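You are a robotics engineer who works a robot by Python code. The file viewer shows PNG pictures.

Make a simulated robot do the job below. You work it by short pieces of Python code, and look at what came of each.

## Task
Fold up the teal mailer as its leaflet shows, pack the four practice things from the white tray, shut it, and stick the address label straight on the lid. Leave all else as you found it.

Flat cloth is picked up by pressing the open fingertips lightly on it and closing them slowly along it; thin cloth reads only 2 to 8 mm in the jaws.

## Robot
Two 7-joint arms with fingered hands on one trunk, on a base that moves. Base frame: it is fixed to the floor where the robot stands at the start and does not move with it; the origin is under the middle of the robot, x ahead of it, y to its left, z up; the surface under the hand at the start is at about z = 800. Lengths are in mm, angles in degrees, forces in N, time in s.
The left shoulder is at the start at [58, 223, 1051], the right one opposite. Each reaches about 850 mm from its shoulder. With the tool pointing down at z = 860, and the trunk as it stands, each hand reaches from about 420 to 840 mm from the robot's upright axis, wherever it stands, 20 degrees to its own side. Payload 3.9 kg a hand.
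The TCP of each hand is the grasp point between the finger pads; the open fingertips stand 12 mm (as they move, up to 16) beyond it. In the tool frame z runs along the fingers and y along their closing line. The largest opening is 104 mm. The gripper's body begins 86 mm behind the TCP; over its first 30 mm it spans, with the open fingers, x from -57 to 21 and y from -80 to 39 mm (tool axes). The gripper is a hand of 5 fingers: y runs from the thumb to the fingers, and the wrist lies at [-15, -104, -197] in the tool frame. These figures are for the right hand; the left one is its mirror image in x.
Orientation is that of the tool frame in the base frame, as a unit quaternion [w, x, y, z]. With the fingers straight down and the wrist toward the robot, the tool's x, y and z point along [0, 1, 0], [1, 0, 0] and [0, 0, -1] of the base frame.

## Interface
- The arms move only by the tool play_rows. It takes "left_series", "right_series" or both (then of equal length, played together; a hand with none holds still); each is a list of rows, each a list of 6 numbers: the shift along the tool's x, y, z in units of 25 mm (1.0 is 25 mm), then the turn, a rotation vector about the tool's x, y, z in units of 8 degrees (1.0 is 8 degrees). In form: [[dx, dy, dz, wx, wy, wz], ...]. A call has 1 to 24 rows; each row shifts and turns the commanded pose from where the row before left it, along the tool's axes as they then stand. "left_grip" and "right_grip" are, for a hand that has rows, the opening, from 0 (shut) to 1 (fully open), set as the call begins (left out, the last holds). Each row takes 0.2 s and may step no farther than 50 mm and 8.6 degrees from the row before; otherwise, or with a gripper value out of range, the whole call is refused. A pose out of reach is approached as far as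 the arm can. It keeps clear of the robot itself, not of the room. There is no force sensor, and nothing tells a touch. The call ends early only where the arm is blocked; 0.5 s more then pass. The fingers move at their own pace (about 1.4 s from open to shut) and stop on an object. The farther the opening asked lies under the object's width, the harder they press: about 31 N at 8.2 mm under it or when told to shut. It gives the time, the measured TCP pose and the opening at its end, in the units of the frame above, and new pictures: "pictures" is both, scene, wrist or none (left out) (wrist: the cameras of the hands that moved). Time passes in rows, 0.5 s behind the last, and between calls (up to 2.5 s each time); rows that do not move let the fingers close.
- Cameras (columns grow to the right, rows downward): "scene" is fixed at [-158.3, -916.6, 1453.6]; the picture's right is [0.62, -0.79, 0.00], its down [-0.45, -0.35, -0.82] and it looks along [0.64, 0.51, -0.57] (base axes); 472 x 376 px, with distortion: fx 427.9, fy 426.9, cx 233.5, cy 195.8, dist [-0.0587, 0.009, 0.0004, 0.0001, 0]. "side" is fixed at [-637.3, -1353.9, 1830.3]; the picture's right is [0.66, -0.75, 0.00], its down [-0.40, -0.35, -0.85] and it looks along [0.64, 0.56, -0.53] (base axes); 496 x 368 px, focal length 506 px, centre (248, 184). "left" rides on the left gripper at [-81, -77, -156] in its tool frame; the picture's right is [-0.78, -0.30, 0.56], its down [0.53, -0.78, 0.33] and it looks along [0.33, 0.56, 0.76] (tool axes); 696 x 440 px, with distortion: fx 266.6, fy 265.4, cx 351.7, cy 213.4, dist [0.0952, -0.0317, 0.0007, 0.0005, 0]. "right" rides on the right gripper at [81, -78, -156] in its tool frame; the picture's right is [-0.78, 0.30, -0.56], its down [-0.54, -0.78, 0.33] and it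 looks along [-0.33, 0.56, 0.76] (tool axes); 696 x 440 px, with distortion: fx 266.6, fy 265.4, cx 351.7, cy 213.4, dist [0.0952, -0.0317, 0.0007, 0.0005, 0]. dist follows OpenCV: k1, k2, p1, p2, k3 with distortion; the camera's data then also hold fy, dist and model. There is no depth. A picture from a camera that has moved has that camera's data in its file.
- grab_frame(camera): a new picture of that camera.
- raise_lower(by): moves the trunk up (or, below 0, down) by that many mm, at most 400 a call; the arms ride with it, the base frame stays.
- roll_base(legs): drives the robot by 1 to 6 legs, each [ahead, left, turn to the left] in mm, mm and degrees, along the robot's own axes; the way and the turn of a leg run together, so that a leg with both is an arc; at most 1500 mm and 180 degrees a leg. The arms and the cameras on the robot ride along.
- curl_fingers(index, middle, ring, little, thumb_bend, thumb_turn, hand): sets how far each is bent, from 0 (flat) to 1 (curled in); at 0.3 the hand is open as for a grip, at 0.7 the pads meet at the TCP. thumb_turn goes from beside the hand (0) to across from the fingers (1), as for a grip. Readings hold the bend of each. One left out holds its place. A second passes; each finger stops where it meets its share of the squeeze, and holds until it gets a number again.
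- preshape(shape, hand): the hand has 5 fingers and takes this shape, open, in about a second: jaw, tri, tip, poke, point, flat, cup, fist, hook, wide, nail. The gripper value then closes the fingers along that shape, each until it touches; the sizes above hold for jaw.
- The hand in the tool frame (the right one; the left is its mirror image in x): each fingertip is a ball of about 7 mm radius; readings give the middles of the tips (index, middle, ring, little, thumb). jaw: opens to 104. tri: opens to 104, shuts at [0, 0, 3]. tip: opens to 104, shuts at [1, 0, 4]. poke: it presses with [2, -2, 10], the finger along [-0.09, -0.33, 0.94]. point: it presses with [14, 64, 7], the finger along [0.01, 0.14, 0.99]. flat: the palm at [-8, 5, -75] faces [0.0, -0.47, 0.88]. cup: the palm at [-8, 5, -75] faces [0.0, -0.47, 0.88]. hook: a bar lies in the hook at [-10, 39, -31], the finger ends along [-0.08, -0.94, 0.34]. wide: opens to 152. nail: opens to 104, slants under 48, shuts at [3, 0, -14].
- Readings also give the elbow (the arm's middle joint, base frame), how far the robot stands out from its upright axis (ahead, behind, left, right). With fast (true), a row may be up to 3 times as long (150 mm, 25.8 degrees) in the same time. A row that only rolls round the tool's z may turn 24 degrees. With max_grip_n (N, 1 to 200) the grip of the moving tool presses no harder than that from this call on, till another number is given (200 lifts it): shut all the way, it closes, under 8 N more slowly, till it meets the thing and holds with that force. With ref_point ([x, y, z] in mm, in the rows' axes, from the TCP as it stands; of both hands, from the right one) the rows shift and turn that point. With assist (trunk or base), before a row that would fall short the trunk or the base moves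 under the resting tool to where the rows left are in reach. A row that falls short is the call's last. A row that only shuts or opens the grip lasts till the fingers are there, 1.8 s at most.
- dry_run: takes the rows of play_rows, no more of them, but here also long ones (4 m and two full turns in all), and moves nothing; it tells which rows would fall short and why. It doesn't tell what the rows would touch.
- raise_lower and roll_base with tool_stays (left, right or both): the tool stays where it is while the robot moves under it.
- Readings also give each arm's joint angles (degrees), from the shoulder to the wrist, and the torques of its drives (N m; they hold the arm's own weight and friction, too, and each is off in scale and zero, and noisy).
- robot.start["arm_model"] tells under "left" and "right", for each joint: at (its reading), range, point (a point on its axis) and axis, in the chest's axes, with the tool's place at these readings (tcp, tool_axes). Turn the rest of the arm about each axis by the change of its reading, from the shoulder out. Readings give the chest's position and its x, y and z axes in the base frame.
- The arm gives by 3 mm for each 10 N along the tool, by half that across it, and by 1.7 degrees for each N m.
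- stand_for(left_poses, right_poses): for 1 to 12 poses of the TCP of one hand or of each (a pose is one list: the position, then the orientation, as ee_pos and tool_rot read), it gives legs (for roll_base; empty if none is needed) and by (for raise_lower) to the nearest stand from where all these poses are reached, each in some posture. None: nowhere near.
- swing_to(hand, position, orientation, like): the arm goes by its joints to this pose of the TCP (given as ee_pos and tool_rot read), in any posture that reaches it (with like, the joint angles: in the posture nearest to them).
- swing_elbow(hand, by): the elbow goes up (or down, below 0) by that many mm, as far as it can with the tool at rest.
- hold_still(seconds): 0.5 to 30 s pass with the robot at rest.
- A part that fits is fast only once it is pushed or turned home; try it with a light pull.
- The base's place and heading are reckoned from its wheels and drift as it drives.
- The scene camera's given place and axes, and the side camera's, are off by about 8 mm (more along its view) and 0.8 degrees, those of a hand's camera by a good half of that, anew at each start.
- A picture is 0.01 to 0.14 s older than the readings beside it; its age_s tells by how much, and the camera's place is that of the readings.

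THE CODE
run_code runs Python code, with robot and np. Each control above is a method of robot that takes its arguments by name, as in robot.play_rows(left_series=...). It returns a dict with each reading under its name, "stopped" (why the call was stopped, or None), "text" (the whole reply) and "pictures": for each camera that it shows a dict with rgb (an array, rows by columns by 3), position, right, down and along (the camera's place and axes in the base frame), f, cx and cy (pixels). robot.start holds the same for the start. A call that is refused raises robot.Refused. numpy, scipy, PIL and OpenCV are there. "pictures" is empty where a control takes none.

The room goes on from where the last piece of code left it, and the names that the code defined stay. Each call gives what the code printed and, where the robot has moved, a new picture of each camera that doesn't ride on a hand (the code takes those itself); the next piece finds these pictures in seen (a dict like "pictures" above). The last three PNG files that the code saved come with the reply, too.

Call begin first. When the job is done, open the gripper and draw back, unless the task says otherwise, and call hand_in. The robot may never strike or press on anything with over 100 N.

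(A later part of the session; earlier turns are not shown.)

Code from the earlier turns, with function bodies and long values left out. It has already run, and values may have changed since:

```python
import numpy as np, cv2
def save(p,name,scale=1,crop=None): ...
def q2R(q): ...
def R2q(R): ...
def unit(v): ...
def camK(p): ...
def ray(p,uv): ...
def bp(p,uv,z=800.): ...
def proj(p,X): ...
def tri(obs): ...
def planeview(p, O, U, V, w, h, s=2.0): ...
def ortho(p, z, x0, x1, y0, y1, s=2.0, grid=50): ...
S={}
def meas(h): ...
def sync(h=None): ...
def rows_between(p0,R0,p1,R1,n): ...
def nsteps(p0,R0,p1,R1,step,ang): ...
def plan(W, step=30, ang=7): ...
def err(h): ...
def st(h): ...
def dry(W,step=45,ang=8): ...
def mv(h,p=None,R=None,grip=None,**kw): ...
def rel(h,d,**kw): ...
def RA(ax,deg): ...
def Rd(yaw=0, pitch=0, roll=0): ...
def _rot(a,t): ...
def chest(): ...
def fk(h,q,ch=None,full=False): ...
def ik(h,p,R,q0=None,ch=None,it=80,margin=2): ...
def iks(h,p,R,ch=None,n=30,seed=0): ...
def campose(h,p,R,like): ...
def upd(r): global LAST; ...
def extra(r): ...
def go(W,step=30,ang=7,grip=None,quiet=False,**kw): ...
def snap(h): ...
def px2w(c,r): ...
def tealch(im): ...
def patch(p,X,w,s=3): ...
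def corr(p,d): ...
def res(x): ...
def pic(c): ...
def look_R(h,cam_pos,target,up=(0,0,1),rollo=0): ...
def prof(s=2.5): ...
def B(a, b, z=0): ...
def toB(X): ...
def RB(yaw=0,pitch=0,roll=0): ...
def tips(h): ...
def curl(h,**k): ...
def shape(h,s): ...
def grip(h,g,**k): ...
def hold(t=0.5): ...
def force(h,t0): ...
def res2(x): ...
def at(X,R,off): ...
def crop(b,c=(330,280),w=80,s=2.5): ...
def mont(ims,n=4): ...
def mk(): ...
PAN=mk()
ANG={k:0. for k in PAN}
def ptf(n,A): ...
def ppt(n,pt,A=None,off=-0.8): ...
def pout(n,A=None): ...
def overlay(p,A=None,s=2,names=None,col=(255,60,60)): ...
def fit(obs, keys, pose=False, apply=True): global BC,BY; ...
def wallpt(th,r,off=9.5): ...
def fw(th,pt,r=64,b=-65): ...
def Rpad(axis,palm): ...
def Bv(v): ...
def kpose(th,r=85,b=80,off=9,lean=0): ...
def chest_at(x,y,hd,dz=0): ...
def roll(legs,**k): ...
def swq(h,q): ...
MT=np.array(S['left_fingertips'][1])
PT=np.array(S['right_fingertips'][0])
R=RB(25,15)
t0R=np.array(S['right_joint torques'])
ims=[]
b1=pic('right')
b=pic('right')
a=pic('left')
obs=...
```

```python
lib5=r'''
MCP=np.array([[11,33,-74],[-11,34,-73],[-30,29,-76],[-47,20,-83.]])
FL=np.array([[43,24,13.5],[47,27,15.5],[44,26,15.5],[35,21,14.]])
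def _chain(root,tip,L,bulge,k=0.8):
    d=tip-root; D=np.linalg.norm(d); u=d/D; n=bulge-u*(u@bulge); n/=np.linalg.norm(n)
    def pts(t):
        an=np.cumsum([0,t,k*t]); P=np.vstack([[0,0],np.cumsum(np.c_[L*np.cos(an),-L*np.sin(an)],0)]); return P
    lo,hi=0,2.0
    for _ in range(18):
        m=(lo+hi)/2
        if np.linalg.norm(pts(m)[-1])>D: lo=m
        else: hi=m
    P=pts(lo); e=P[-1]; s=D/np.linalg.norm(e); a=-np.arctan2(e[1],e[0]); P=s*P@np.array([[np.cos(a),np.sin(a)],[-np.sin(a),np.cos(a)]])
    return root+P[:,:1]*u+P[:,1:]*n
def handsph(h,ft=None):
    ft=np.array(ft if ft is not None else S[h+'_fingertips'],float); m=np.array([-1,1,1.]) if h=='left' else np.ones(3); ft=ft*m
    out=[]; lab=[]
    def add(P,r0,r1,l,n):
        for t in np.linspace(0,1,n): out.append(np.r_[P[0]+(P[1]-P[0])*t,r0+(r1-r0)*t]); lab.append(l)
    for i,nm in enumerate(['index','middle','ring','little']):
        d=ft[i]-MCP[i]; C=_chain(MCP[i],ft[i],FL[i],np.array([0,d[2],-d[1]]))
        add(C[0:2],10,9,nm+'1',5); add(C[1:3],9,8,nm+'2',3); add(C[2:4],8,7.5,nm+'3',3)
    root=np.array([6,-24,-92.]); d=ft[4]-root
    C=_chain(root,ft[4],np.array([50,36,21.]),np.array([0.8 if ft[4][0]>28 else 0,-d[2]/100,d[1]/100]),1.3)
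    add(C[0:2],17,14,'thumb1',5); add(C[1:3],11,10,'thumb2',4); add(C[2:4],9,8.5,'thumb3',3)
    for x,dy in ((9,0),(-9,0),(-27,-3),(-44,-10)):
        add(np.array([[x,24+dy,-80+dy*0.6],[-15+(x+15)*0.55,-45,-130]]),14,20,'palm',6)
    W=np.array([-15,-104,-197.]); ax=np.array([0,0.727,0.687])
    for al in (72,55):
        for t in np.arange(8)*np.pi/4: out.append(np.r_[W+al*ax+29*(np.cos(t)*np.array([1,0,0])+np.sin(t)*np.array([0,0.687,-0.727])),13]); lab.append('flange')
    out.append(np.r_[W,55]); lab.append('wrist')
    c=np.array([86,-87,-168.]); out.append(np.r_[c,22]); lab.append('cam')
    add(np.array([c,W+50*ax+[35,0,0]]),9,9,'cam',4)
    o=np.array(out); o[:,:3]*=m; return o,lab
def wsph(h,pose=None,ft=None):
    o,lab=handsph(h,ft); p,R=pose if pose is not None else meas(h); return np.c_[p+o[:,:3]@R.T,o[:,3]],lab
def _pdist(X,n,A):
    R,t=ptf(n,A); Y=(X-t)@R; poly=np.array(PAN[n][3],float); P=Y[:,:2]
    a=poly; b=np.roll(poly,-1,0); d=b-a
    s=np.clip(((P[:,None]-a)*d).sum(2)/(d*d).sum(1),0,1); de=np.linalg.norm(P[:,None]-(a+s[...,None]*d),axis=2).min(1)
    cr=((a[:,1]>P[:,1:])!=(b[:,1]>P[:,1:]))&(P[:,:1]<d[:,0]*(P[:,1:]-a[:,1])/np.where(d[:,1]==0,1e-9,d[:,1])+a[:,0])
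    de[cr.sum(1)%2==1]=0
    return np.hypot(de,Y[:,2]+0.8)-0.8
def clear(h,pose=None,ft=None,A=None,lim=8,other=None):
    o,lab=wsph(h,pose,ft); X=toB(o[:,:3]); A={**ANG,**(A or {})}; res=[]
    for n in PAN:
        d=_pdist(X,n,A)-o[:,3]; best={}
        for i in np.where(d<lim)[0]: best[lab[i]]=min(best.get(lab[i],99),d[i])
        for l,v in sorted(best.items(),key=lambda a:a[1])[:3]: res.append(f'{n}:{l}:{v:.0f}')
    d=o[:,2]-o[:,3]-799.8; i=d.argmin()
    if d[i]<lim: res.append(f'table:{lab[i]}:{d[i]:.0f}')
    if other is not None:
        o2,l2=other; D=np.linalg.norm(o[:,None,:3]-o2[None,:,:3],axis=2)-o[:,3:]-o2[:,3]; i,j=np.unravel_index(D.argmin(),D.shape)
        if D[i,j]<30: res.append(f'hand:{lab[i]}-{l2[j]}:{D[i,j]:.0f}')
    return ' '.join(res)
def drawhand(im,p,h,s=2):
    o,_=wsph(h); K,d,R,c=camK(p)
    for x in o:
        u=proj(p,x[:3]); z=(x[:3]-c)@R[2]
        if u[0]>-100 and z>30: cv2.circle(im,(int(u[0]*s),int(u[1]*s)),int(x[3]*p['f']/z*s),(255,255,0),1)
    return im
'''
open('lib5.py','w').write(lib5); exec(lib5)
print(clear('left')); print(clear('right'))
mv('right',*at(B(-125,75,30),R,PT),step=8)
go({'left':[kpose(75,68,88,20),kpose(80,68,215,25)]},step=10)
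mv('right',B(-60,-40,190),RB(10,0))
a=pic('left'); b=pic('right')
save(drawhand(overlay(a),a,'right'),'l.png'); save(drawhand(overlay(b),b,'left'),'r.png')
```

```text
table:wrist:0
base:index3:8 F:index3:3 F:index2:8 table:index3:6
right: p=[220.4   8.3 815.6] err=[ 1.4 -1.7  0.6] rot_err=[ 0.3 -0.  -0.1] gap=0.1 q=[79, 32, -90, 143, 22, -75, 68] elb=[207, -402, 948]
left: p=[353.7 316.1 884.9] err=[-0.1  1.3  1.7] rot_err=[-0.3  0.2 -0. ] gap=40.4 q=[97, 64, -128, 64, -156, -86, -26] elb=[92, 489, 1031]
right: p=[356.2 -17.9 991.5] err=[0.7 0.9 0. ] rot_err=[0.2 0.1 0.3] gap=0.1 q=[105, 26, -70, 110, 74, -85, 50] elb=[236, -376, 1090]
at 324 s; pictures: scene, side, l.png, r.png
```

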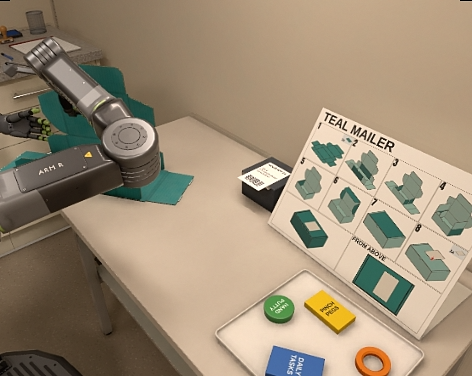

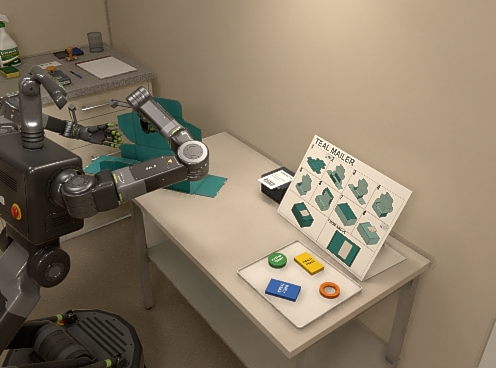

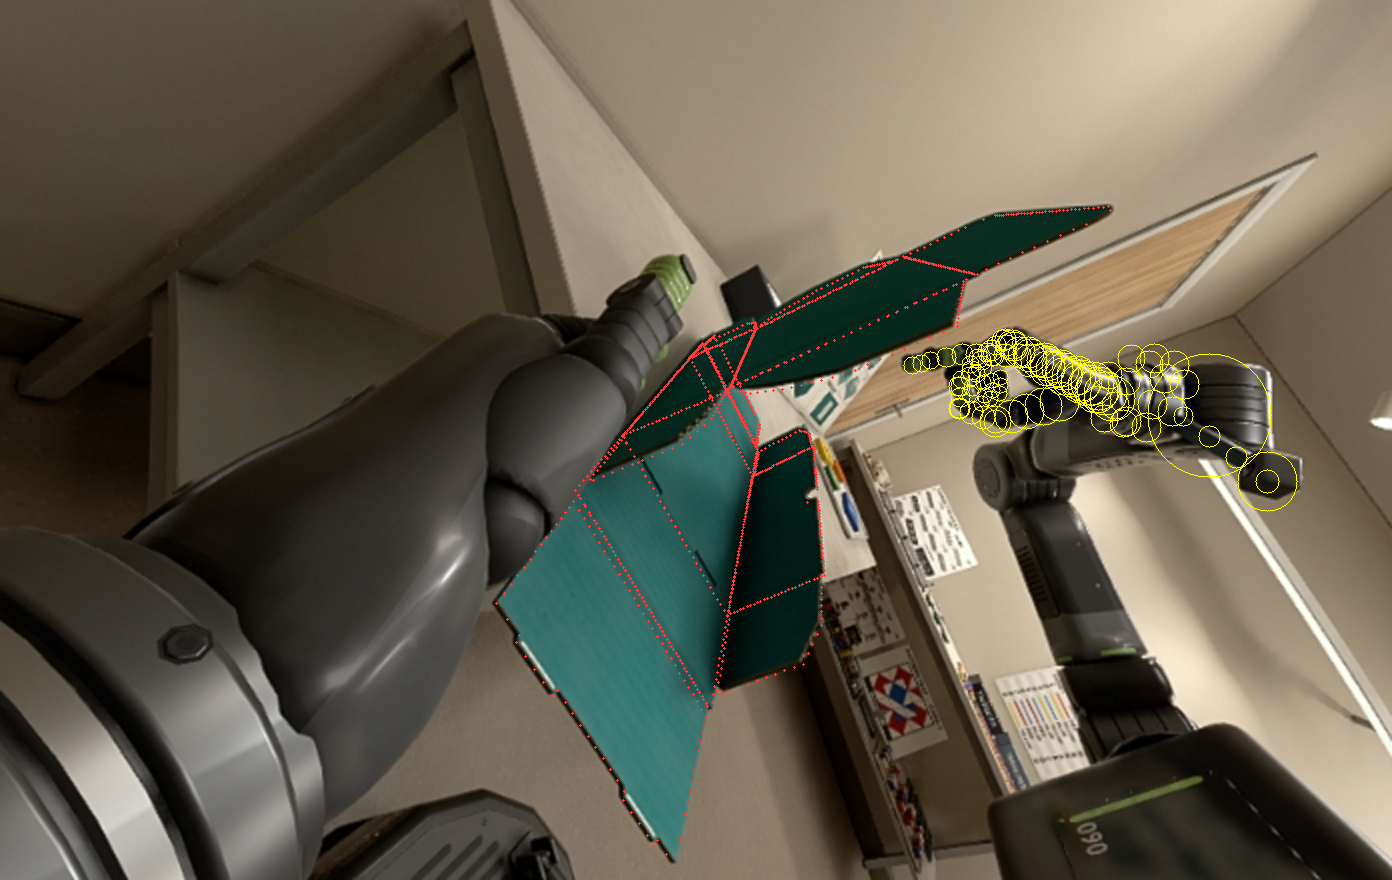

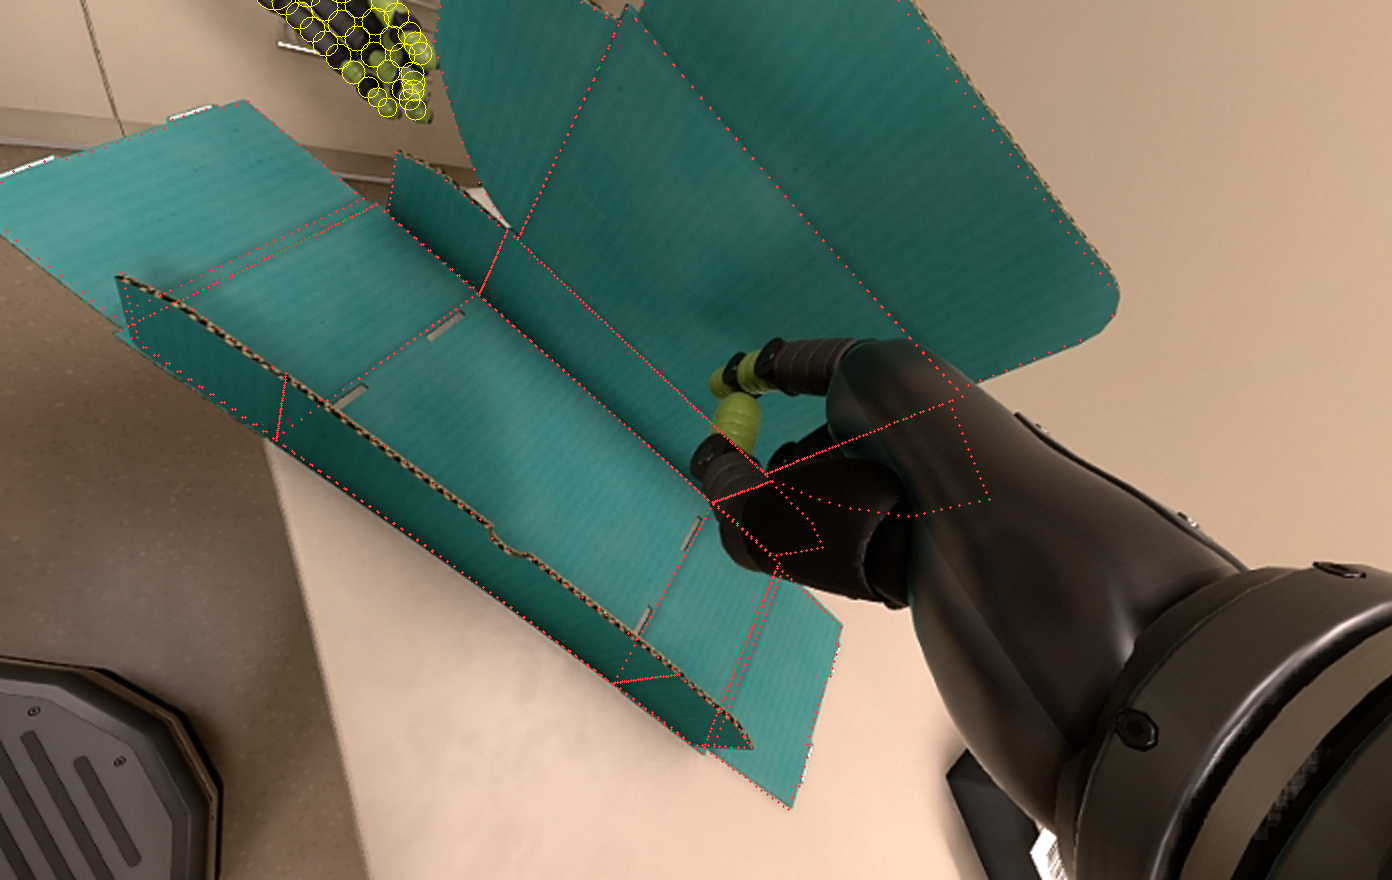

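```python
ob=[(b,'base',(41,114.4),(446,326)),(b,'base',(41,-114.4),(691,536)),(b,'IL',(70.6,282),(246,99)),(b,'IR',(-70.6,-282),(792,809)),(b,'IR',(70.6,-282),(842,627)),(b,'SL',(-76.5,199.4),(114,337)),(b,'eFL',(-137,190),(118,275)),(b,'eFR',(-137,-190),(752,747)),(b,'F',(-154.2,11),(491,527)),(b,'F',(-154.2,-11),(528,556)),(b,'eKL',(137,190),(400,152)),(b,'K',(154,118),(509,229)),(b,'lid',(303,110.5),(627,5)),(b,'K',(76.3,118),(481,293))]
fit(ob,['K','lid','F'],pose=True)
oa=[(a,'IL',(70.6,282),(496,604)),(a,'IL',(-70.6,282),(674,861)),(a,'eFL',(-137,190),(802,661)),(a,'F',(-154.2,118),(821,573)),(a,'F',(-76.5,118),(728,612)),(a,'eKL',(137,190),(678,440)),(a,'lid',(303,110.5),(978,274)),(a,'DL',(273.6,179),(955,326)),(a,'lid',(154,110.5),(736,386))]
fit(oa,['K','lid','F'],pose=True,apply=False)
```

```text
{'K': np.float64(88.8), 'lid': np.float64(2.1), 'F': np.float64(95.0)} [395.5  40. ] 22.46 res [-0.3  0.4 -0.7 -1.1 -0.8  2.  -1.1 -0.1 -0.4 -0.5  1.6 -1.5  0.6  0.5  0.2  0.1 -0.3  0.3 -0.9 -0.7 -1.  -0.4  0.4 -0.5  0.5  1.2 -1.9  1.5]
{'K': np.float64(91.8), 'lid': np.float64(-0.9), 'F': np.float64(94.9)} [398.1  40.8] 22.44 res [ 0.2 -1.3  0.5  1.   0.2 -0.2  1.  -0.6 -0.7  0.1  1.8  1.2 -0.7  0.1  0.7 -0.  -3.6 -0.4]
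at 324 s; pictures: none, as the robot has not moved
```

```python
BC=np.array([396.5,40.3]); BY=22.45; ANG.update(K=90.,lid=0.5,F=95.,eKL=0.,DL=0.,T=0.)
mv('right',B(-5,-40,150),RB(0,0))
shape('right','jaw'); grip('right',0.55); FTJ55=np.array(S['right_fingertips'])
for z in (120,80,40,12): print(z,clear('right',(B(5,-40,z),RB(0,0))))
def fpose(th,r=62,b=88,off=9):
    t=np.radians(th); u=np.array([-np.cos(t),0,np.sin(t)]); n=np.array([np.sin(t),0,np.cos(t)])
    X=np.array([-76.5,b,-0.8])+r*u+off*n
    return at(B(*X),Rpad(Bv([0,-1,0]),Bv(-n)),MT)
W=[fpose(90,66,215,50),fpose(95,66,88,25),fpose(95,66,88),fpose(80,66),fpose(60,66),fpose(50,66)]
oth=wsph('right',(B(5,-40,12),RB(0,0)))
for w,th in zip(W,(95,95,95,80,60,50)): print(th,clear('left',w,A={'F':th},other=oth))
print(dry({'left':W}))
```

```text
right: p=[406.4   0.9 951.4] err=[-0.8 -0.5 -0.1] rot_err=[ 0.1  0.2 -0.1] gap=0.1 q=[103, 21, -77, 100, 65, -83, 57] elb=[250, -340, 1077]
120 lid:middle1:5 lid:middle2:5
80 lid:middle1:6 lid:middle2:6
40 K:middle1:6 K:middle2:6 lid:middle1:7 lid:middle2:7
12 base:thumb3:0 base:index3:0 base:middle3:1 K:middle1:6 K:middle2:6 table:thumb3:2
95 
95 table:wrist:4
95 F:middle3:2 table:wrist:5
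80 F:middle3:2
60 F:middle3:2
50 F:middle3:2
left hand would fall short: row 4 (row 4: joint 3, 5 at its end (1 is at the shoulder); short by 26.0 mm and 2.0 degrees; another posture of the arm reaches the last pose; with assist the robot looks for a place from which the rows are in reach)
left fingertips at the last pose, as now bent (base frame): [[251.0, 79.0, 877.0], [261.0, 78.0, 859.0], [281.0, 90.0, 853.0], [292.0, 119.0, 841.0], [224.0, 114.0, 911.0]]
at 328 s; pictures: scene, side
```

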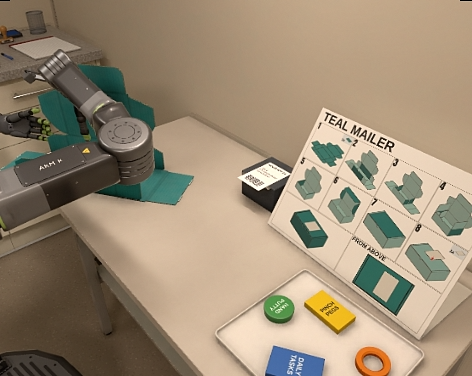

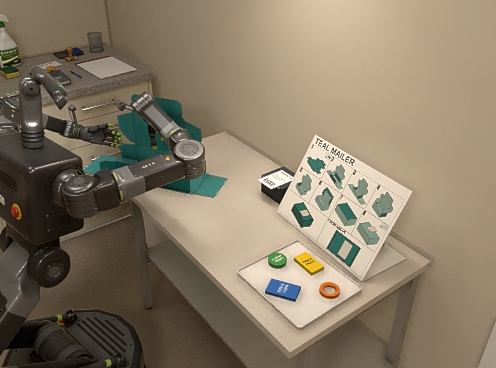

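```python
mv('right',B(-3,-40,120),RB(0,0)); mv('right',B(-3,-40,22),step=15); t0R=np.array(S['right_joint torques'])
mv('right',B(-3,-40,7),step=3); print(force('right',t0R))
qs=[[105,70,-115,55,-150,-60,-20],[110,70,-100,50,-135,-22,-10],[110,70,-85,50,-20,-20,-60],[110,70,-70,55,90,-22,-110],[105,65,-65,65,110,-55,-70]]
qp=np.array(S['left_joint angles'])
for q in qs:
    for t in (0.33,0.66,1):
        P=fk('left',qp+(np.array(q)-qp)*t); o,_=wsph('left',P); print(P[0],round(o[:,2].min()),round(o[:,1].min()),round(o[:,1].max()),clear('left',P,lim=40))
    qp=np.array(q)
```

```text
right: p=[409.6   2.2 921.6] err=[0.6 0.  0.1] rot_err=[ 0.   0.3 -0.1] gap=57.7 q=[100, 21, -78, 101, 62, -81, 58] elb=[248, -341, 1058]
right: p=[411.    2.4 823.1] err=[ 2.   0.2 -0.4] rot_err=[ 0.1  0.2 -0.1] gap=57.7 q=[91, 22, -85, 102, 51, -74, 61] elb=[249, -348, 1002]
right: p=[410.5   2.3 814.5] err=[1.5 0.1 6. ] rot_err=[ 0.6  0.  -0.2] gap=57.1 q=[90, 22, -85, 102, 49, -73, 62] elb=[243, -347, 998]
[ 1.5 -0.3  9.6]
[406.6 347.  919.8] 858 330 560 
[452.  390.3 964.4] 907 390 585 
[ 486.   446.4 1018. ] 954 464 611 
[ 522.8  496.7 1074.7] 993 530 629 
[ 542.2  555.  1127.6] 1031 593 648 
[ 545.6  618.2 1172.1] 1064 613 700 
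[ 513.9  675.4 1234.3] 1092 622 750 
[ 482.9  737.8 1251.3] 1109 628 791 
[ 467.9  782.3 1232.3] 1118 628 807 
[ 478.2  782.9 1207.5] 1101 621 782 
[ 502.5  750.4 1195.1] 1097 607 721 
[ 524.8  691.8 1214.5] 1110 583 649 
[ 549.9  619.9 1170.4] 1107 542 602 
[ 555.3  538.9 1131.1] 1115 459 562 
[ 538.7  453.9 1098.4] 1116 381 524
at 332 s; pictures: scene, side
```

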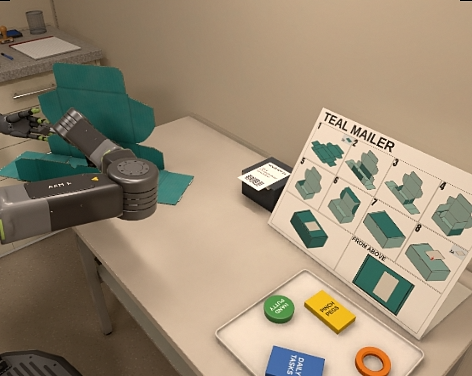

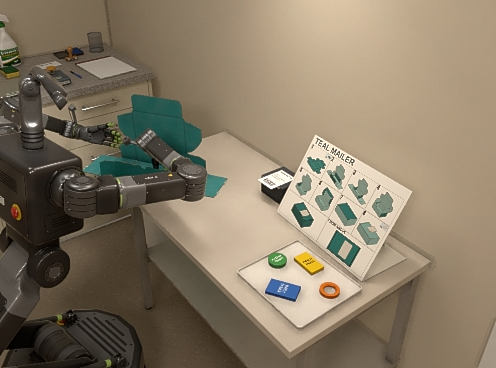

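```python
qs=[[105,68,-115,55,-150,-60,-20],[112,60,-100,50,-135,-22,-10],[112,58,-85,52,-20,-20,-60],[110,58,-70,55,90,-22,-110],[103,62,-65,68,110,-55,-70]]
for q in qs:
    if not swq('left',np.array(q,float)): break
def Rslope(side,slope,yaw=0):
    # hand pointing across the box toward its middle, sloping down, thumb edge up, palm toward the front
    s=1 if side=='left' else -1; sl=np.radians(slope)
    ax=RA([0,0,1],s*yaw)@np.array([0,-s*np.cos(sl),-np.sin(sl)]); palm=RA([0,0,1],s*yaw)@np.array([-1.,0,0])
    return Rpad(Bv(ax),Bv(palm))
def Ryp(side,yaw,pitch): return RB(-yaw if side=='left' else yaw,pitch)
FTP={'right':np.array([[13.8,63,0],[-10.2,-6.7,-56.7],[-23.5,-10.4,-63.1],[-36.6,-9.8,-67.2],[17.7,31,-26.4]])}; FTP['left']=FTP['right']*[-1,1,1]
def earpt(n,phi,r=55,z=42,off=8.5,A=None):
    A={**ANG,**(A or {}),n:phi}; s=1 if n[-1]=='L' else -1; f=-1 if n[1]=='F' else 1
    return ppt(n,(f*(77+z),s*(118+r)),A,-0.8-off)
oth=wsph('right')
for n,yp in (('eKL',lambda ph:(np.interp(ph,[0,60,135],[90,80,50]),25)),('eFL',lambda ph:(np.interp(ph,[0,60,135],[70,80,85]),15))):
    q=S['left_joint angles']
    for ph in (-15,0,30,60,90,115,135):
        w=at(B(*earpt(n,ph)),Ryp('left',*yp(ph)),FTP['left'][0]); q,e=ik('left',*w,q)
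        print(n,ph,clear('left',w,FTP['left'],A={n:max(ph,0)},other=oth),q.round(),round(e))
```

```text
left: p=[ 494.7  427.  1018.4] err=[0. 0. 0.] rot_err=[0. 0. 0.] gap=40.4 q=[108, 68, -119, 55, -148, -60, -21] elb=[78, 499, 1060]
left: p=[ 603.2  504.5 1205.8] err=[0. 0. 0.] rot_err=[0. 0. 0.] gap=40.4 q=[111, 60, -100, 50, -135, -22, -10] elb=[115, 475, 1088]
left: p=[ 572.6  638.7 1281.1] err=[0. 0. 0.] rot_err=[0. 0. 0.] gap=40.4 q=[111, 58, -82, 52, -18, -19, -63] elb=[123, 467, 1092]
left: p=[ 613.4  556.7 1229.7] err=[0. 0. 0.] rot_err=[0. 0. 0.] gap=40.4 q=[108, 57, -65, 54, 88, -24, -111] elb=[126, 472, 1085]
left: p=[ 549.1  400.5 1080.8] err=[0. 0. 0.] rot_err=[0. 0. 0.] gap=40.4 q=[108, 63, -73, 68, 115, -53, -71] elb=[99, 486, 1082]
eKL -15  [ 78.  69. -78.  82. 146. -55. -82.] 0
eKL 0 eKL:index2:0 eKL:index3:0 eKL:index1:6 [ 77.  72. -78.  85. 146. -54. -82.] 0
eKL 30 eKL:index3:0 eKL:index2:3 [ 76.  78. -79.  98. 145. -43. -77.] 0
eKL 60 eKL:index3:0 eKL:index2:6 [ 76.  82. -82. 109. 139. -31. -68.] 0
eKL 90 eKL:index3:0 eKL:index2:7 [ 83.  84. -92. 123.  95. -14. -19.] 0
eKL 115 eKL:index3:0 eKL:index2:7 [ 74.  80. -84. 131.  33. -23.  46.] 0
eKL 135 eKL:index3:0 eKL:index2:7 [ 69.  74. -79. 134.  19. -37.  63.] 0
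eFL -15  [ 88. 100. -95. 142.  89. -27. -12.] 8
eFL 0 eFL:index3:0 eFL:index2:2 [ 88. 100. -95. 141.  87. -27. -10.] 0
eFL 30 eFL:index3:0 eFL:index2:4 [ 89.  94. -93. 132. 103. -30. -28.] 0
eFL 60 eFL:index3:0 eFL:index2:5 [ 90.  87. -93. 124. 111. -33. -37.] 0
eFL 90 eFL:index3:0 eFL:index2:5 [ 90.  81. -93. 121. 110. -34. -36.] 0
eFL 115 eFL:index3:0 eFL:index2:4 [ 91.  76. -93. 120. 108. -33. -33.] 0
eFL 135 eFL:index3:0 eFL:index2:3 [ 91.  74. -93. 120. 105. -33. -29.] 0
at 343 s; pictures: scene, side
```

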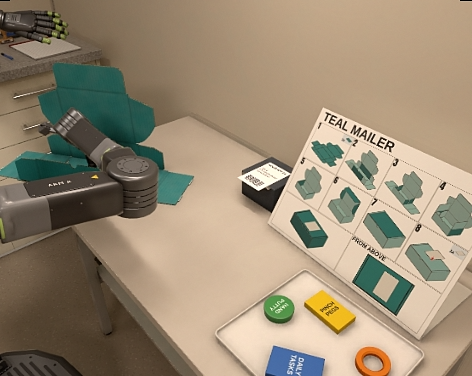

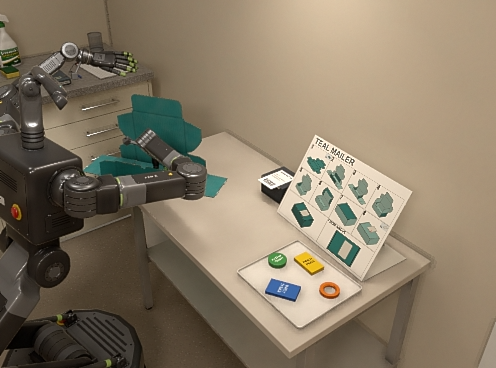

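```python
shape('left','point')
mv('right',B(-3,-40,25),step=5)
roll([[-90,0,0]],tool_stays='right'); st('right')
mv('left',B(-20,230,200),Ryp('left',85,10))
a=pic('left'); save(overlay(a),'l.png')
PTL=np.array(S['left_fingertips'][0]); oth=wsph('right'); q=S['left_joint angles']
def fpose(th,r=62,b=88,off=8.5):
    t=np.radians(th); u=np.array([-np.cos(t),0,np.sin(t)]); n=np.array([np.sin(t),0,np.cos(t)])
    return at(B(*(np.array([-76.5,b,-0.8])+r*u+off*n)),Ryp('left',75,0),PTL)
for th in (110,95,80,65,50):
    w=fpose(th); q,e=ik('left',*w,q); print(th,clear('left',w,A={'F':min(th,95)},other=oth),q.round(),round(e))
for n,yp in (('eKL',lambda ph:(np.interp(ph,[0,60,135],[95,85,55]),15))),('eFL',lambda ph:(np.interp(ph,[0,60,135],[65,80,90]),10))):
    for ph in (-15,0,30,60,90,115,135):
        w=at(B(*earpt(n,ph)),Ryp('left',*yp(ph)),PTL); q,e=ik('left',*w,q)
        print(n,ph,clear('left',w,A={n:max(ph,0)},other=oth),q.round(),round(e))
```

```text
Traceback (most recent call last):
  File "code51", line 13
    for n,yp in (('eKL',lambda ph:(np.interp(ph,[0,60,135],[95,85,55]),15))),('eFL',lambda ph:(np.interp(ph,[0,60,135],[65,80,90]),10))):
                                                                                                                                       ^
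SyntaxError: unmatched ')'
at 343 s; pictures: none, as the robot has not moved
```

```python
shape('left','point')
mv('right',B(-3,-40,25),step=5)
roll([[-90,0,0]],tool_stays='right'); st('right')
mv('left',B(-20,230,200),Ryp('left',85,10))
a=pic('left'); save(overlay(a),'l.png')
PTL=np.array(S['left_fingertips'][0]); oth=wsph('right'); q=S['left_joint angles']
def fpose(th,r=62,b=88,off=8.5):
    t=np.radians(th); u=np.array([-np.cos(t),0,np.sin(t)]); n=np.array([np.sin(t),0,np.cos(t)])
    return at(B(*(np.array([-76.5,b,-0.8])+r*u+off*n)),Ryp('left',75,0),PTL)
for th in (110,95,80,65,50):
    w=fpose(th); q,e=ik('left',*w,q); print(th,clear('left',w,A={'F':min(th,95)},other=oth),q.round(),round(e))
def earpose(h,n,ph,**k):
    yw,pt=(np.interp(ph,[0,60,135],[95,85,55]),15) if n[1]=='K' else (np.interp(ph,[0,60,135],[65,80,90]),10)
    return at(B(*earpt(n,ph,**k)),Ryp(h,yw,pt),S[h+'_fingertips'][0])
for n in ('eKL','eFL'):
    for ph in (-15,0,30,60,90,115,135):
        w=earpose('left',n,ph); q,e=ik('left',*w,q)
        print(n,ph,clear('left',w,A={n:max(ph,0)},other=oth),q.round(),round(e))
```

```text
right: p=[409.1   2.7 826.7] err=[0.1 0.5 0.2] rot_err=[ 0.1  0.2 -0.1] gap=56.6 q=[92, 22, -85, 102, 51, -74, 62] elb=[246, -347, 1008]
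roll None {} [-209.5, -24.0, 0.2]
right: p=[410.    3.2 825.4] err=[0. 0. 0.] rot_err=[0. 0. 0.] gap=56.6 q=[92, 16, -84, 80, 57, -66, 47] elb=[166, -318, 1012]
left: p=[ 291.7  245.1 1001.2] err=[ 1.5 -0.1 -0.3] rot_err=[-0.  -0.   0.1] gap=0.2 q=[110, 68, -79, 98, 121, -69, -32] elb=[-17, 499, 1079]
110 F:thumb3:2 eFL:thumb2:-4 eFL:thumb3:-3 [103.  59. -93. 110.  93. -52.  -2.] 0
95 F:index2:-2 F:index3:-2 F:thumb3:3 eFL:thumb2:1 eFL:thumb3:2 [104.  60. -93. 113.  91. -53.   1.] 0
80 F:index3:0 F:index2:2 F:thumb3:4 eFL:thumb2:0 eFL:thumb3:1 [105.  61. -93. 117.  90. -53.   5.] 0
65 F:index3:0 F:index2:5 F:thumb3:7 eFL:thumb2:2 eFL:thumb3:3 [105.  61. -94. 120.  87. -53.   8.] 0
50 F:index3:0 eFL:thumb2:6 eFL:thumb3:7 [104.  62. -94. 123.  85. -52.  11.] 0
eKL -15  [ 91.  47. -82.  48. 135. -73. -81.] 0
eKL 0 eKL:index3:0 eKL:index2:1 eKL:index1:8 [ 90.  50. -82.  55. 135. -71. -79.] 0
eKL 30 eKL:index3:0 eKL:index2:3 [ 89.  59. -83.  73. 133. -60. -69.] 0
eKL 60 eKL:index3:0 eKL:index2:4 [ 90.  64. -86.  86. 128. -49. -58.] 0
eKL 90 eKL:index3:0 eKL:index2:5 [ 95.  67. -94. 101. 110. -34. -30.] 0
eKL 115 eKL:index3:0 eKL:index2:5 [ 101.   65. -102.  108.   82.  -28.    6.] 0
eKL 135 eKL:index3:0 eKL:index2:5 [ 100.   61. -101.  111.   60.  -32.   33.] 0
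eFL -15  [ 106.   84. -105.  132.   77.  -37.   11.] 0
eFL 0 eFL:index3:0 eFL:index2:2 [ 106.   83. -105.  130.   80.  -36.    7.] 0
eFL 30 eFL:index3:0 eFL:index2:3 [ 106.   78. -105.  118.  100.  -36.  -18.] 0
eFL 60 eFL:index3:0 eFL:index2:4 [ 104.   71. -103.  107.  114.  -39.  -36.] 0
eFL 90 eFL:index3:0 eFL:index2:4 [ 103.   65. -101.  100.  119.  -41.  -42.] 0
eFL 115 eFL:index3:0 eFL:index2:3 [ 102.   60. -100.   97.  121.  -43.  -44.] 0
eFL 135 eFL:index3:0 eFL:index2:2 [ 102.   58. -100.   96.  122.  -43.  -45.] 0
at 350 s; pictures: scene, side, l.png
```

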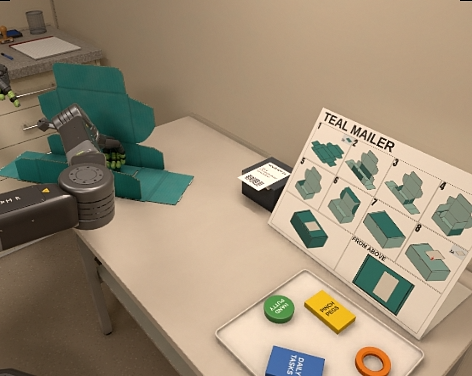

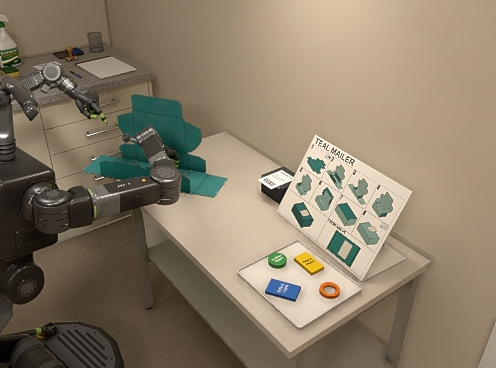

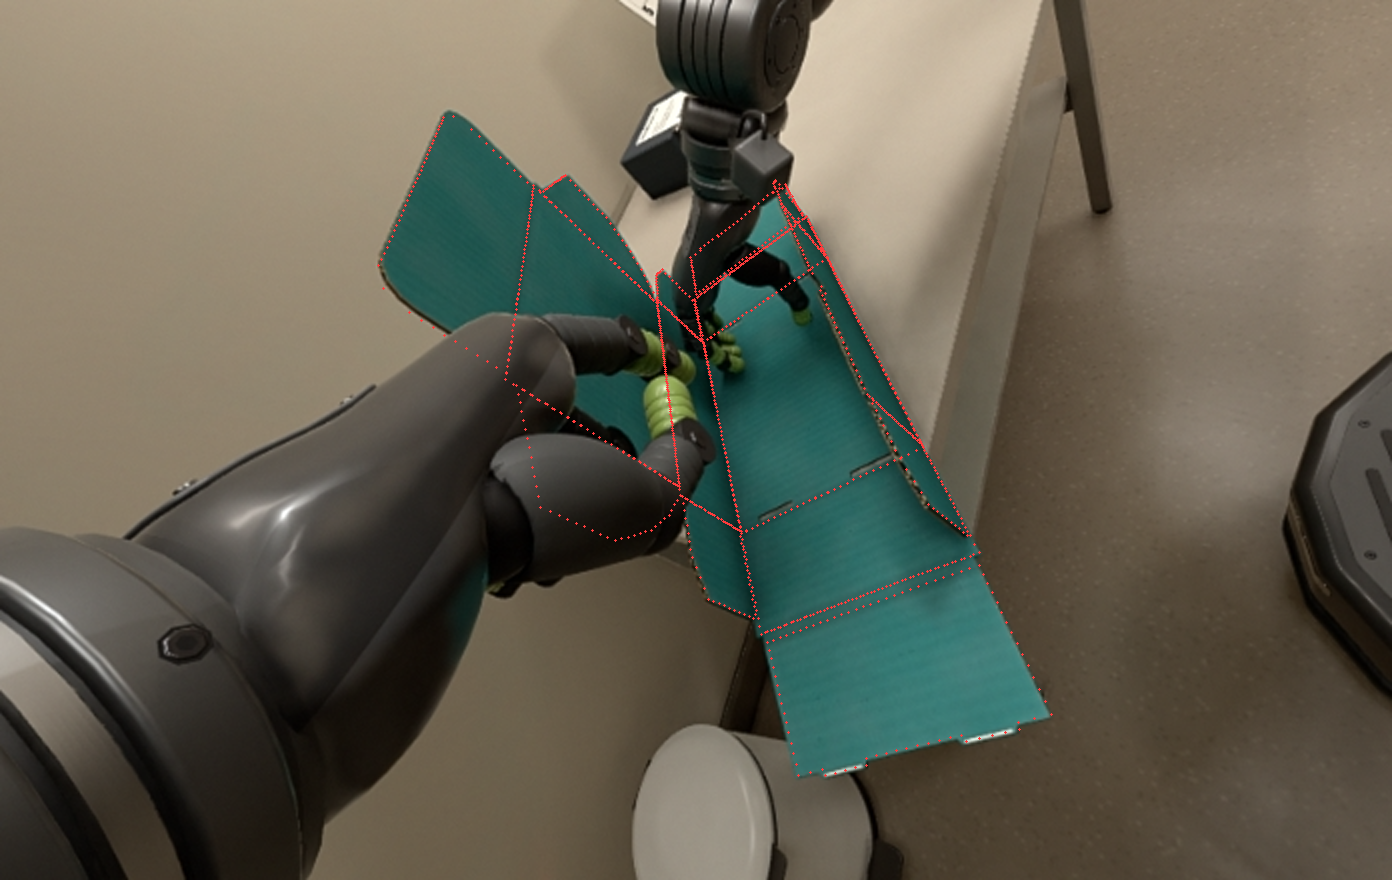

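```python
mv('right',B(-3,-40,6),step=4); print(force('right',t0R))
def fpose(th,r=62,b=85,off=8.5):
    t=np.radians(th); u=np.array([-np.cos(t),0,np.sin(t)]); n=np.array([np.sin(t),0,np.cos(t)])
    return at(B(*(np.array([-76.5,b,-0.8])+r*u+off*n)),Ryp('left',100,0),PTL)
for th in (115,95,65): print(clear('left',fpose(th),A={'F':min(th,95)},other=wsph('right')))
w=fpose(115); go({'left':[(w[0]+[0,0,70],w[1]),w]},step=15)
go({'left':[fpose(t) for t in (100,85,75,66)]},step=4)
ANG['F']=66; a1=pic('left'); 
go({'left':[fpose(t) for t in (80,95,112)]},step=5)
ANG['F']=92; a=pic('left'); save(overlay(a1),'l0.png'); save(overlay(a),'l.png')
```

```text
right: p=[409.7   2.7 814.5] err=[0.7 0.5 7. ] rot_err=[ 0.1 -0.5 -0. ] gap=57.1 q=[92, 16, -84, 80, 56, -65, 47] elb=[167, -314, 1003]
[1.9 0.1 7.8]

F:index2:-1 F:index3:-1 F:thumb3:5 eFL:thumb2:5 eFL:thumb3:6
F:index3:0 F:index2:6
left: p=[324.2 165.6 852.7] err=[-0.4 -1.1 -0.6] rot_err=[ 0.1 -0.1  0.4] gap=0.2 q=[98, 51, -87, 91, 113, -63, -44] elb=[66, 442, 1044]
left: p=[277.4 147.2 862.2] err=[0.3 0.1 1.4] rot_err=[ 0.  -0.2  0.2] gap=96.0 q=[99, 56, -88, 103, 110, -60, -35] elb=[48, 463, 1049]
left: p=[322.1 164.5 855.5] err=[ 0.1 -1.1  0.5] rot_err=[-0.1 -0.2 -0.2] gap=0.2 q=[97, 51, -86, 91, 113, -64, -44] elb=[64, 447, 1044]
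at 361 s; pictures: scene, side, l0.png, l.png
```

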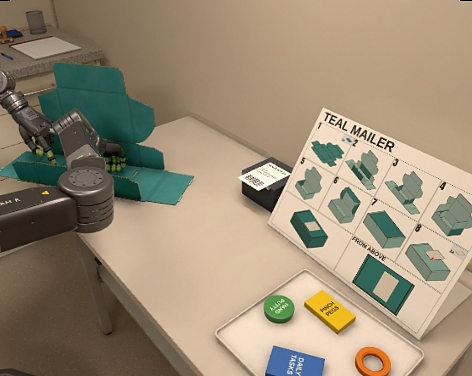

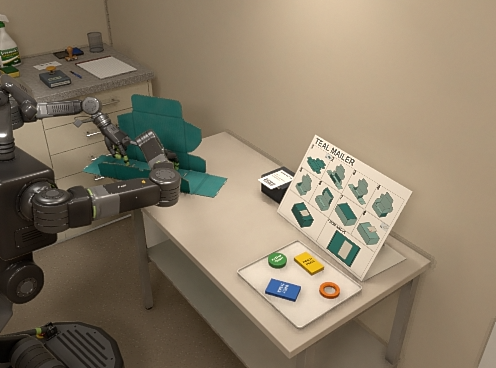

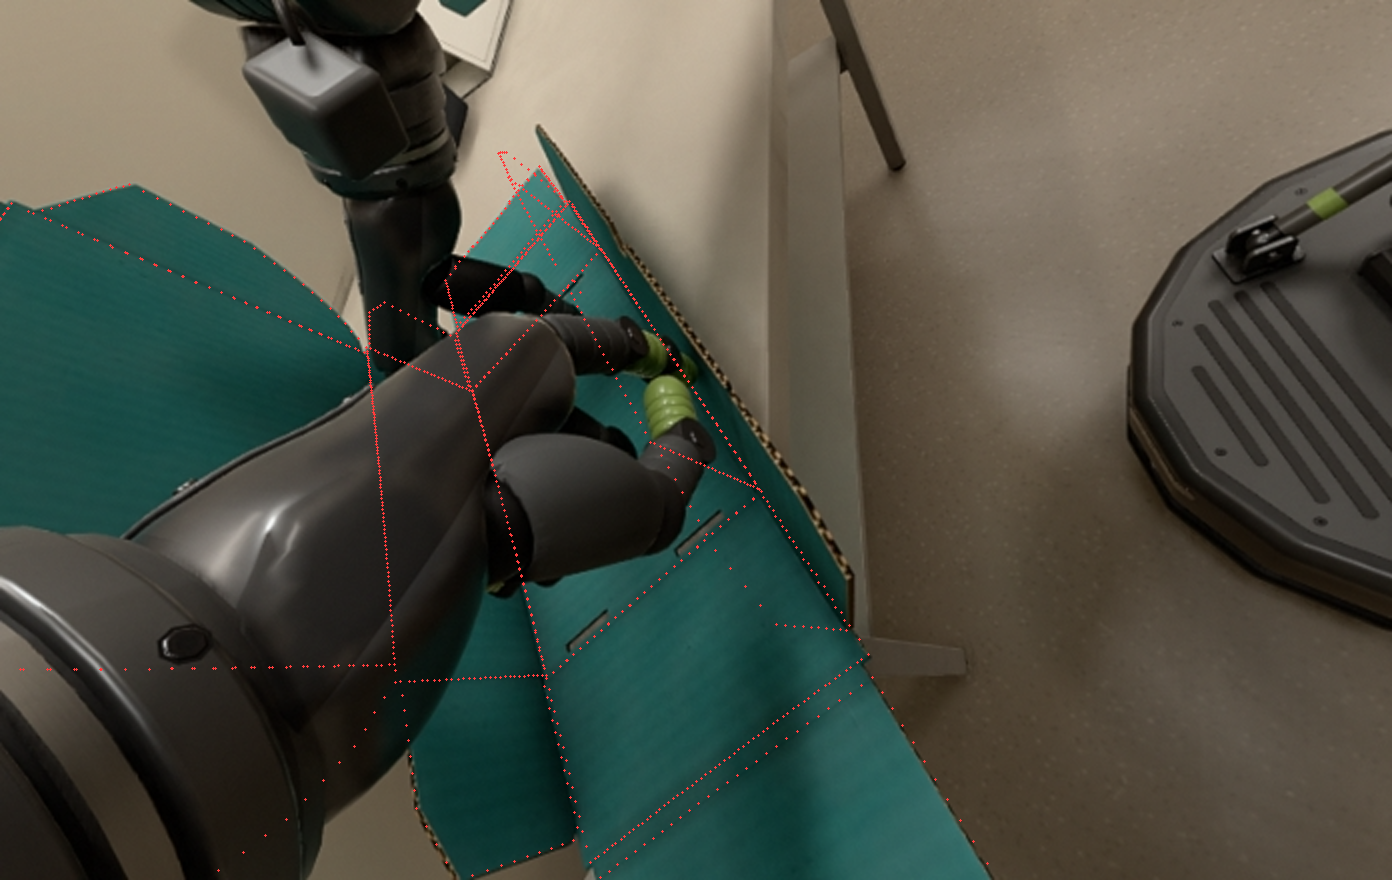

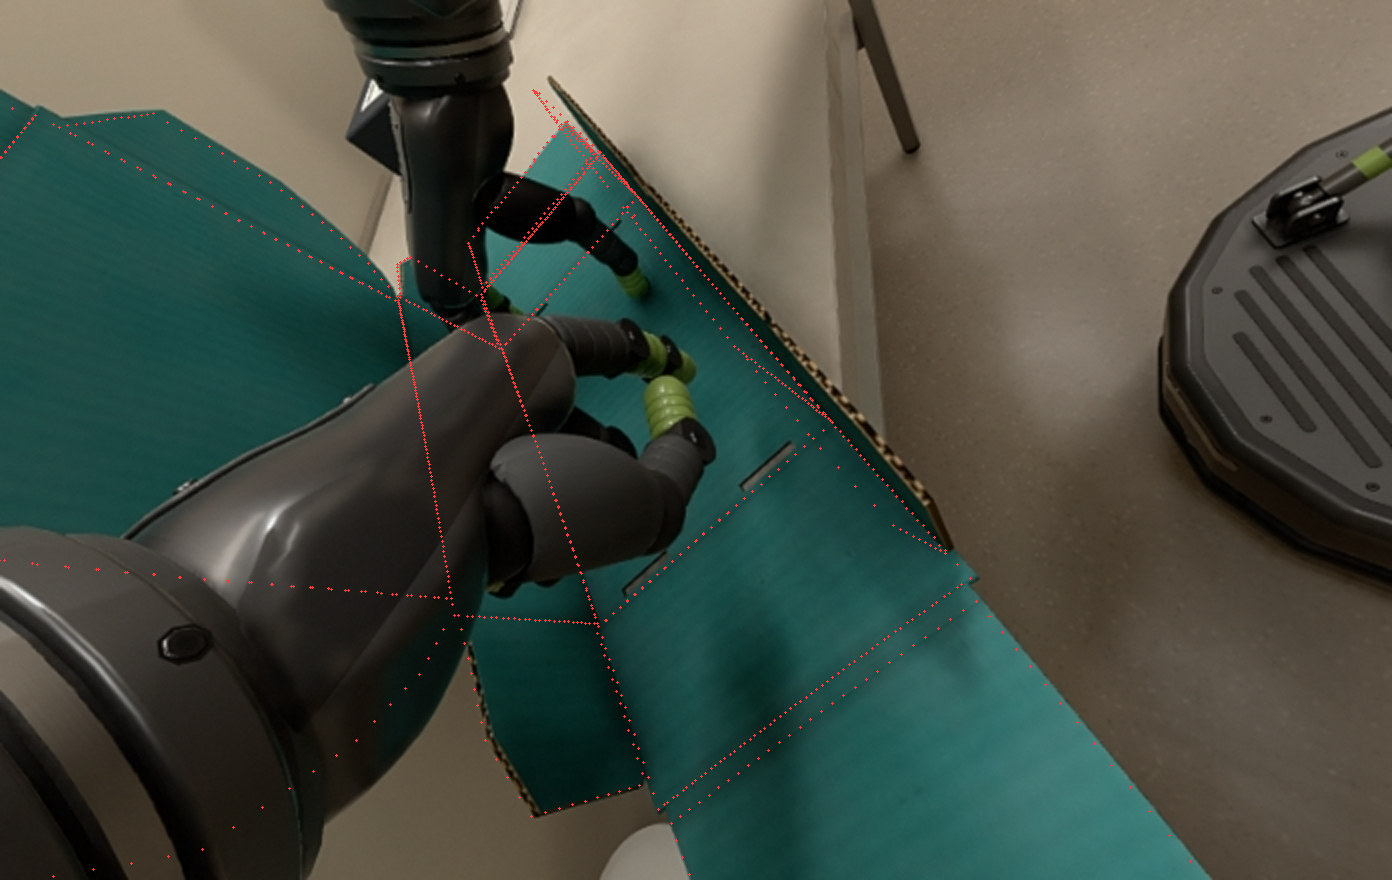

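```python
fit([(a1,'eFR',(-137,-190),(538,127)),(a1,'eFL',(-137,190),(850,575)),(a1,'F',(-154.2,-118),(621,245))],['F'])
fit([(a,'eFR',(-137,-190),(549,79)),(a,'eFL',(-137,190),(925,500))],['F'])
save(overlay(a),'l.png',1,(400,0,1100,620))
```

```text
{'F': np.float64(63.3)} [396.5  40.3] 22.45 res [  0.9  -0.6   4.7  -3.3 -31.7 -53.5]
{'F': np.float64(81.8)} [396.5  40.3] 22.45 res [0.3 1.  0.5 0.4]
at 361 s; pictures: l.png
```

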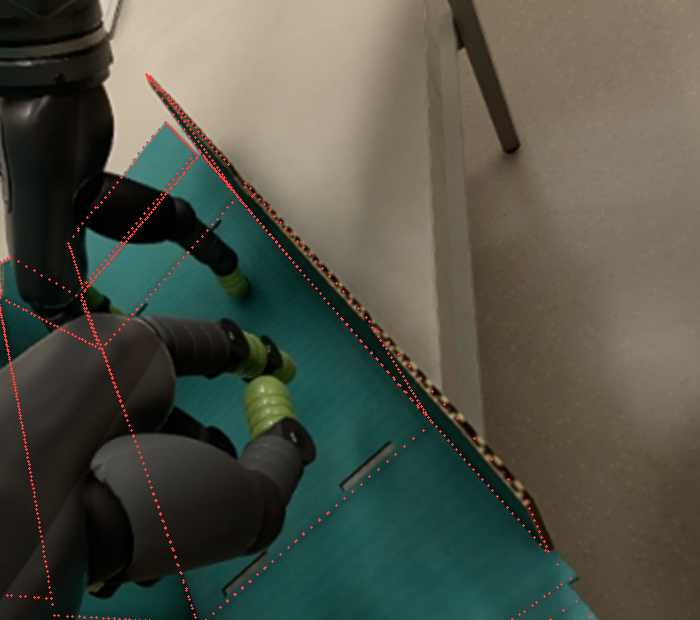

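```python
rel('right',(0,0,130),step=15)
mv('right',B(-160,-40,150),RB(0,10)); shape('right','point'); PT=np.array(S['right_fingertips'][0])
wl=at(B(20,20,20),Ryp('left',90,0),PTL)
def fpush(th,r=62,b=-20):
    da,z=wallpt(th,r,8.5); return at(B(-76.5+da,b,z),RB(0,12),PT)
ol=wsph('left',at(B(20,20,8),Ryp('left',90,0),PTL))
print(clear('left',at(B(20,20,8),Ryp('left',90,0),PTL),A={'F':133}))
for th in (70,100,133): print(clear('right',fpush(th),A={'F':max(th,82)},other=ol))
go({'left':[at(B(20,60,60),Ryp('left',90,0),PTL),wl]},step=12); t0L=np.array(S['left_joint torques'])
mv('left',*at(B(20,20,2),Ryp('left',90,0),PTL),step=3); print(force('left',t0L),toB(tips('left')[0]))
go({'right':[fpush(68)]},step=15)
PF=[]
for top in (110,122):
    go({'right':[fpush(t) for t in np.linspace(80,top,4)]},step=5,quiet=True); a1=pic('left')
    go({'right':[fpush(t) for t in np.linspace(top-10,72,4)]},step=5,quiet=True); a2=pic('left'); PF.append((a1,a2))
ims=[]
for (a1,a2),top in zip(PF,(110,122)): ims+=[overlay(a1,{**ANG,'F':top},names=['F','eFR','eFL'])[0:700,500:1200],overlay(a2,{**ANG,'F':90},names=['F','eFR','eFL'])[0:700,500:1200]]
save(mont(ims,2),'a.png')
```

```text
right: p=[407.9   2.1 936.7] err=[-1.1 -0.1 -0.8] rot_err=[-0.1 -0.2  0. ] gap=58.1 q=[102, 15, -78, 79, 66, -75, 42] elb=[169, -310, 1068]
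right: p=[261.8 -58.3 952.1] err=[-2.1 -0.5  0.6] rot_err=[ 0.  -0.1 -0.2] gap=58.1 q=[102, 36, -76, 126, 57, -83, 67] elb=[126, -420, 1066]
base:index3:1 K:little1:-10 K:little2:-8 K:little3:-3 lid:palm:-15 lid:little1:-8 lid:little3:-2 DL:wrist:-27 DL:flange:-12 DL:palm:-11 table:index3:3

F:index3:0 F:index2:5
F:index3:0
left: p=[396.3 128.6 821.4] err=[ 0.2 -0.9 -0.1] rot_err=[ 0.2  0.  -0.2] gap=0.2 q=[96, 39, -90, 76, 110, -57, -38] elb=[115, 395, 1034]
left: p=[395.9 127.4 806.4] err=[-0.2 -2.1  2.9] rot_err=[-0.5 -0.2  0.1] gap=0.2 q=[94, 39, -89, 76, 109, -55, -39] elb=[111, 392, 1025]
[-1.5  0.5  3.8] [19.1 16.7  6.4]
right: p=[250.4 -57.1 838.6] err=[-1.6 -0.9 -0.7] rot_err=[ 0.1 -0.1 -0.3] gap=96.1 q=[88, 38, -87, 130, 34, -77, 74] elb=[114, -431, 999]
at 385 s; pictures: scene, side, a.png
```

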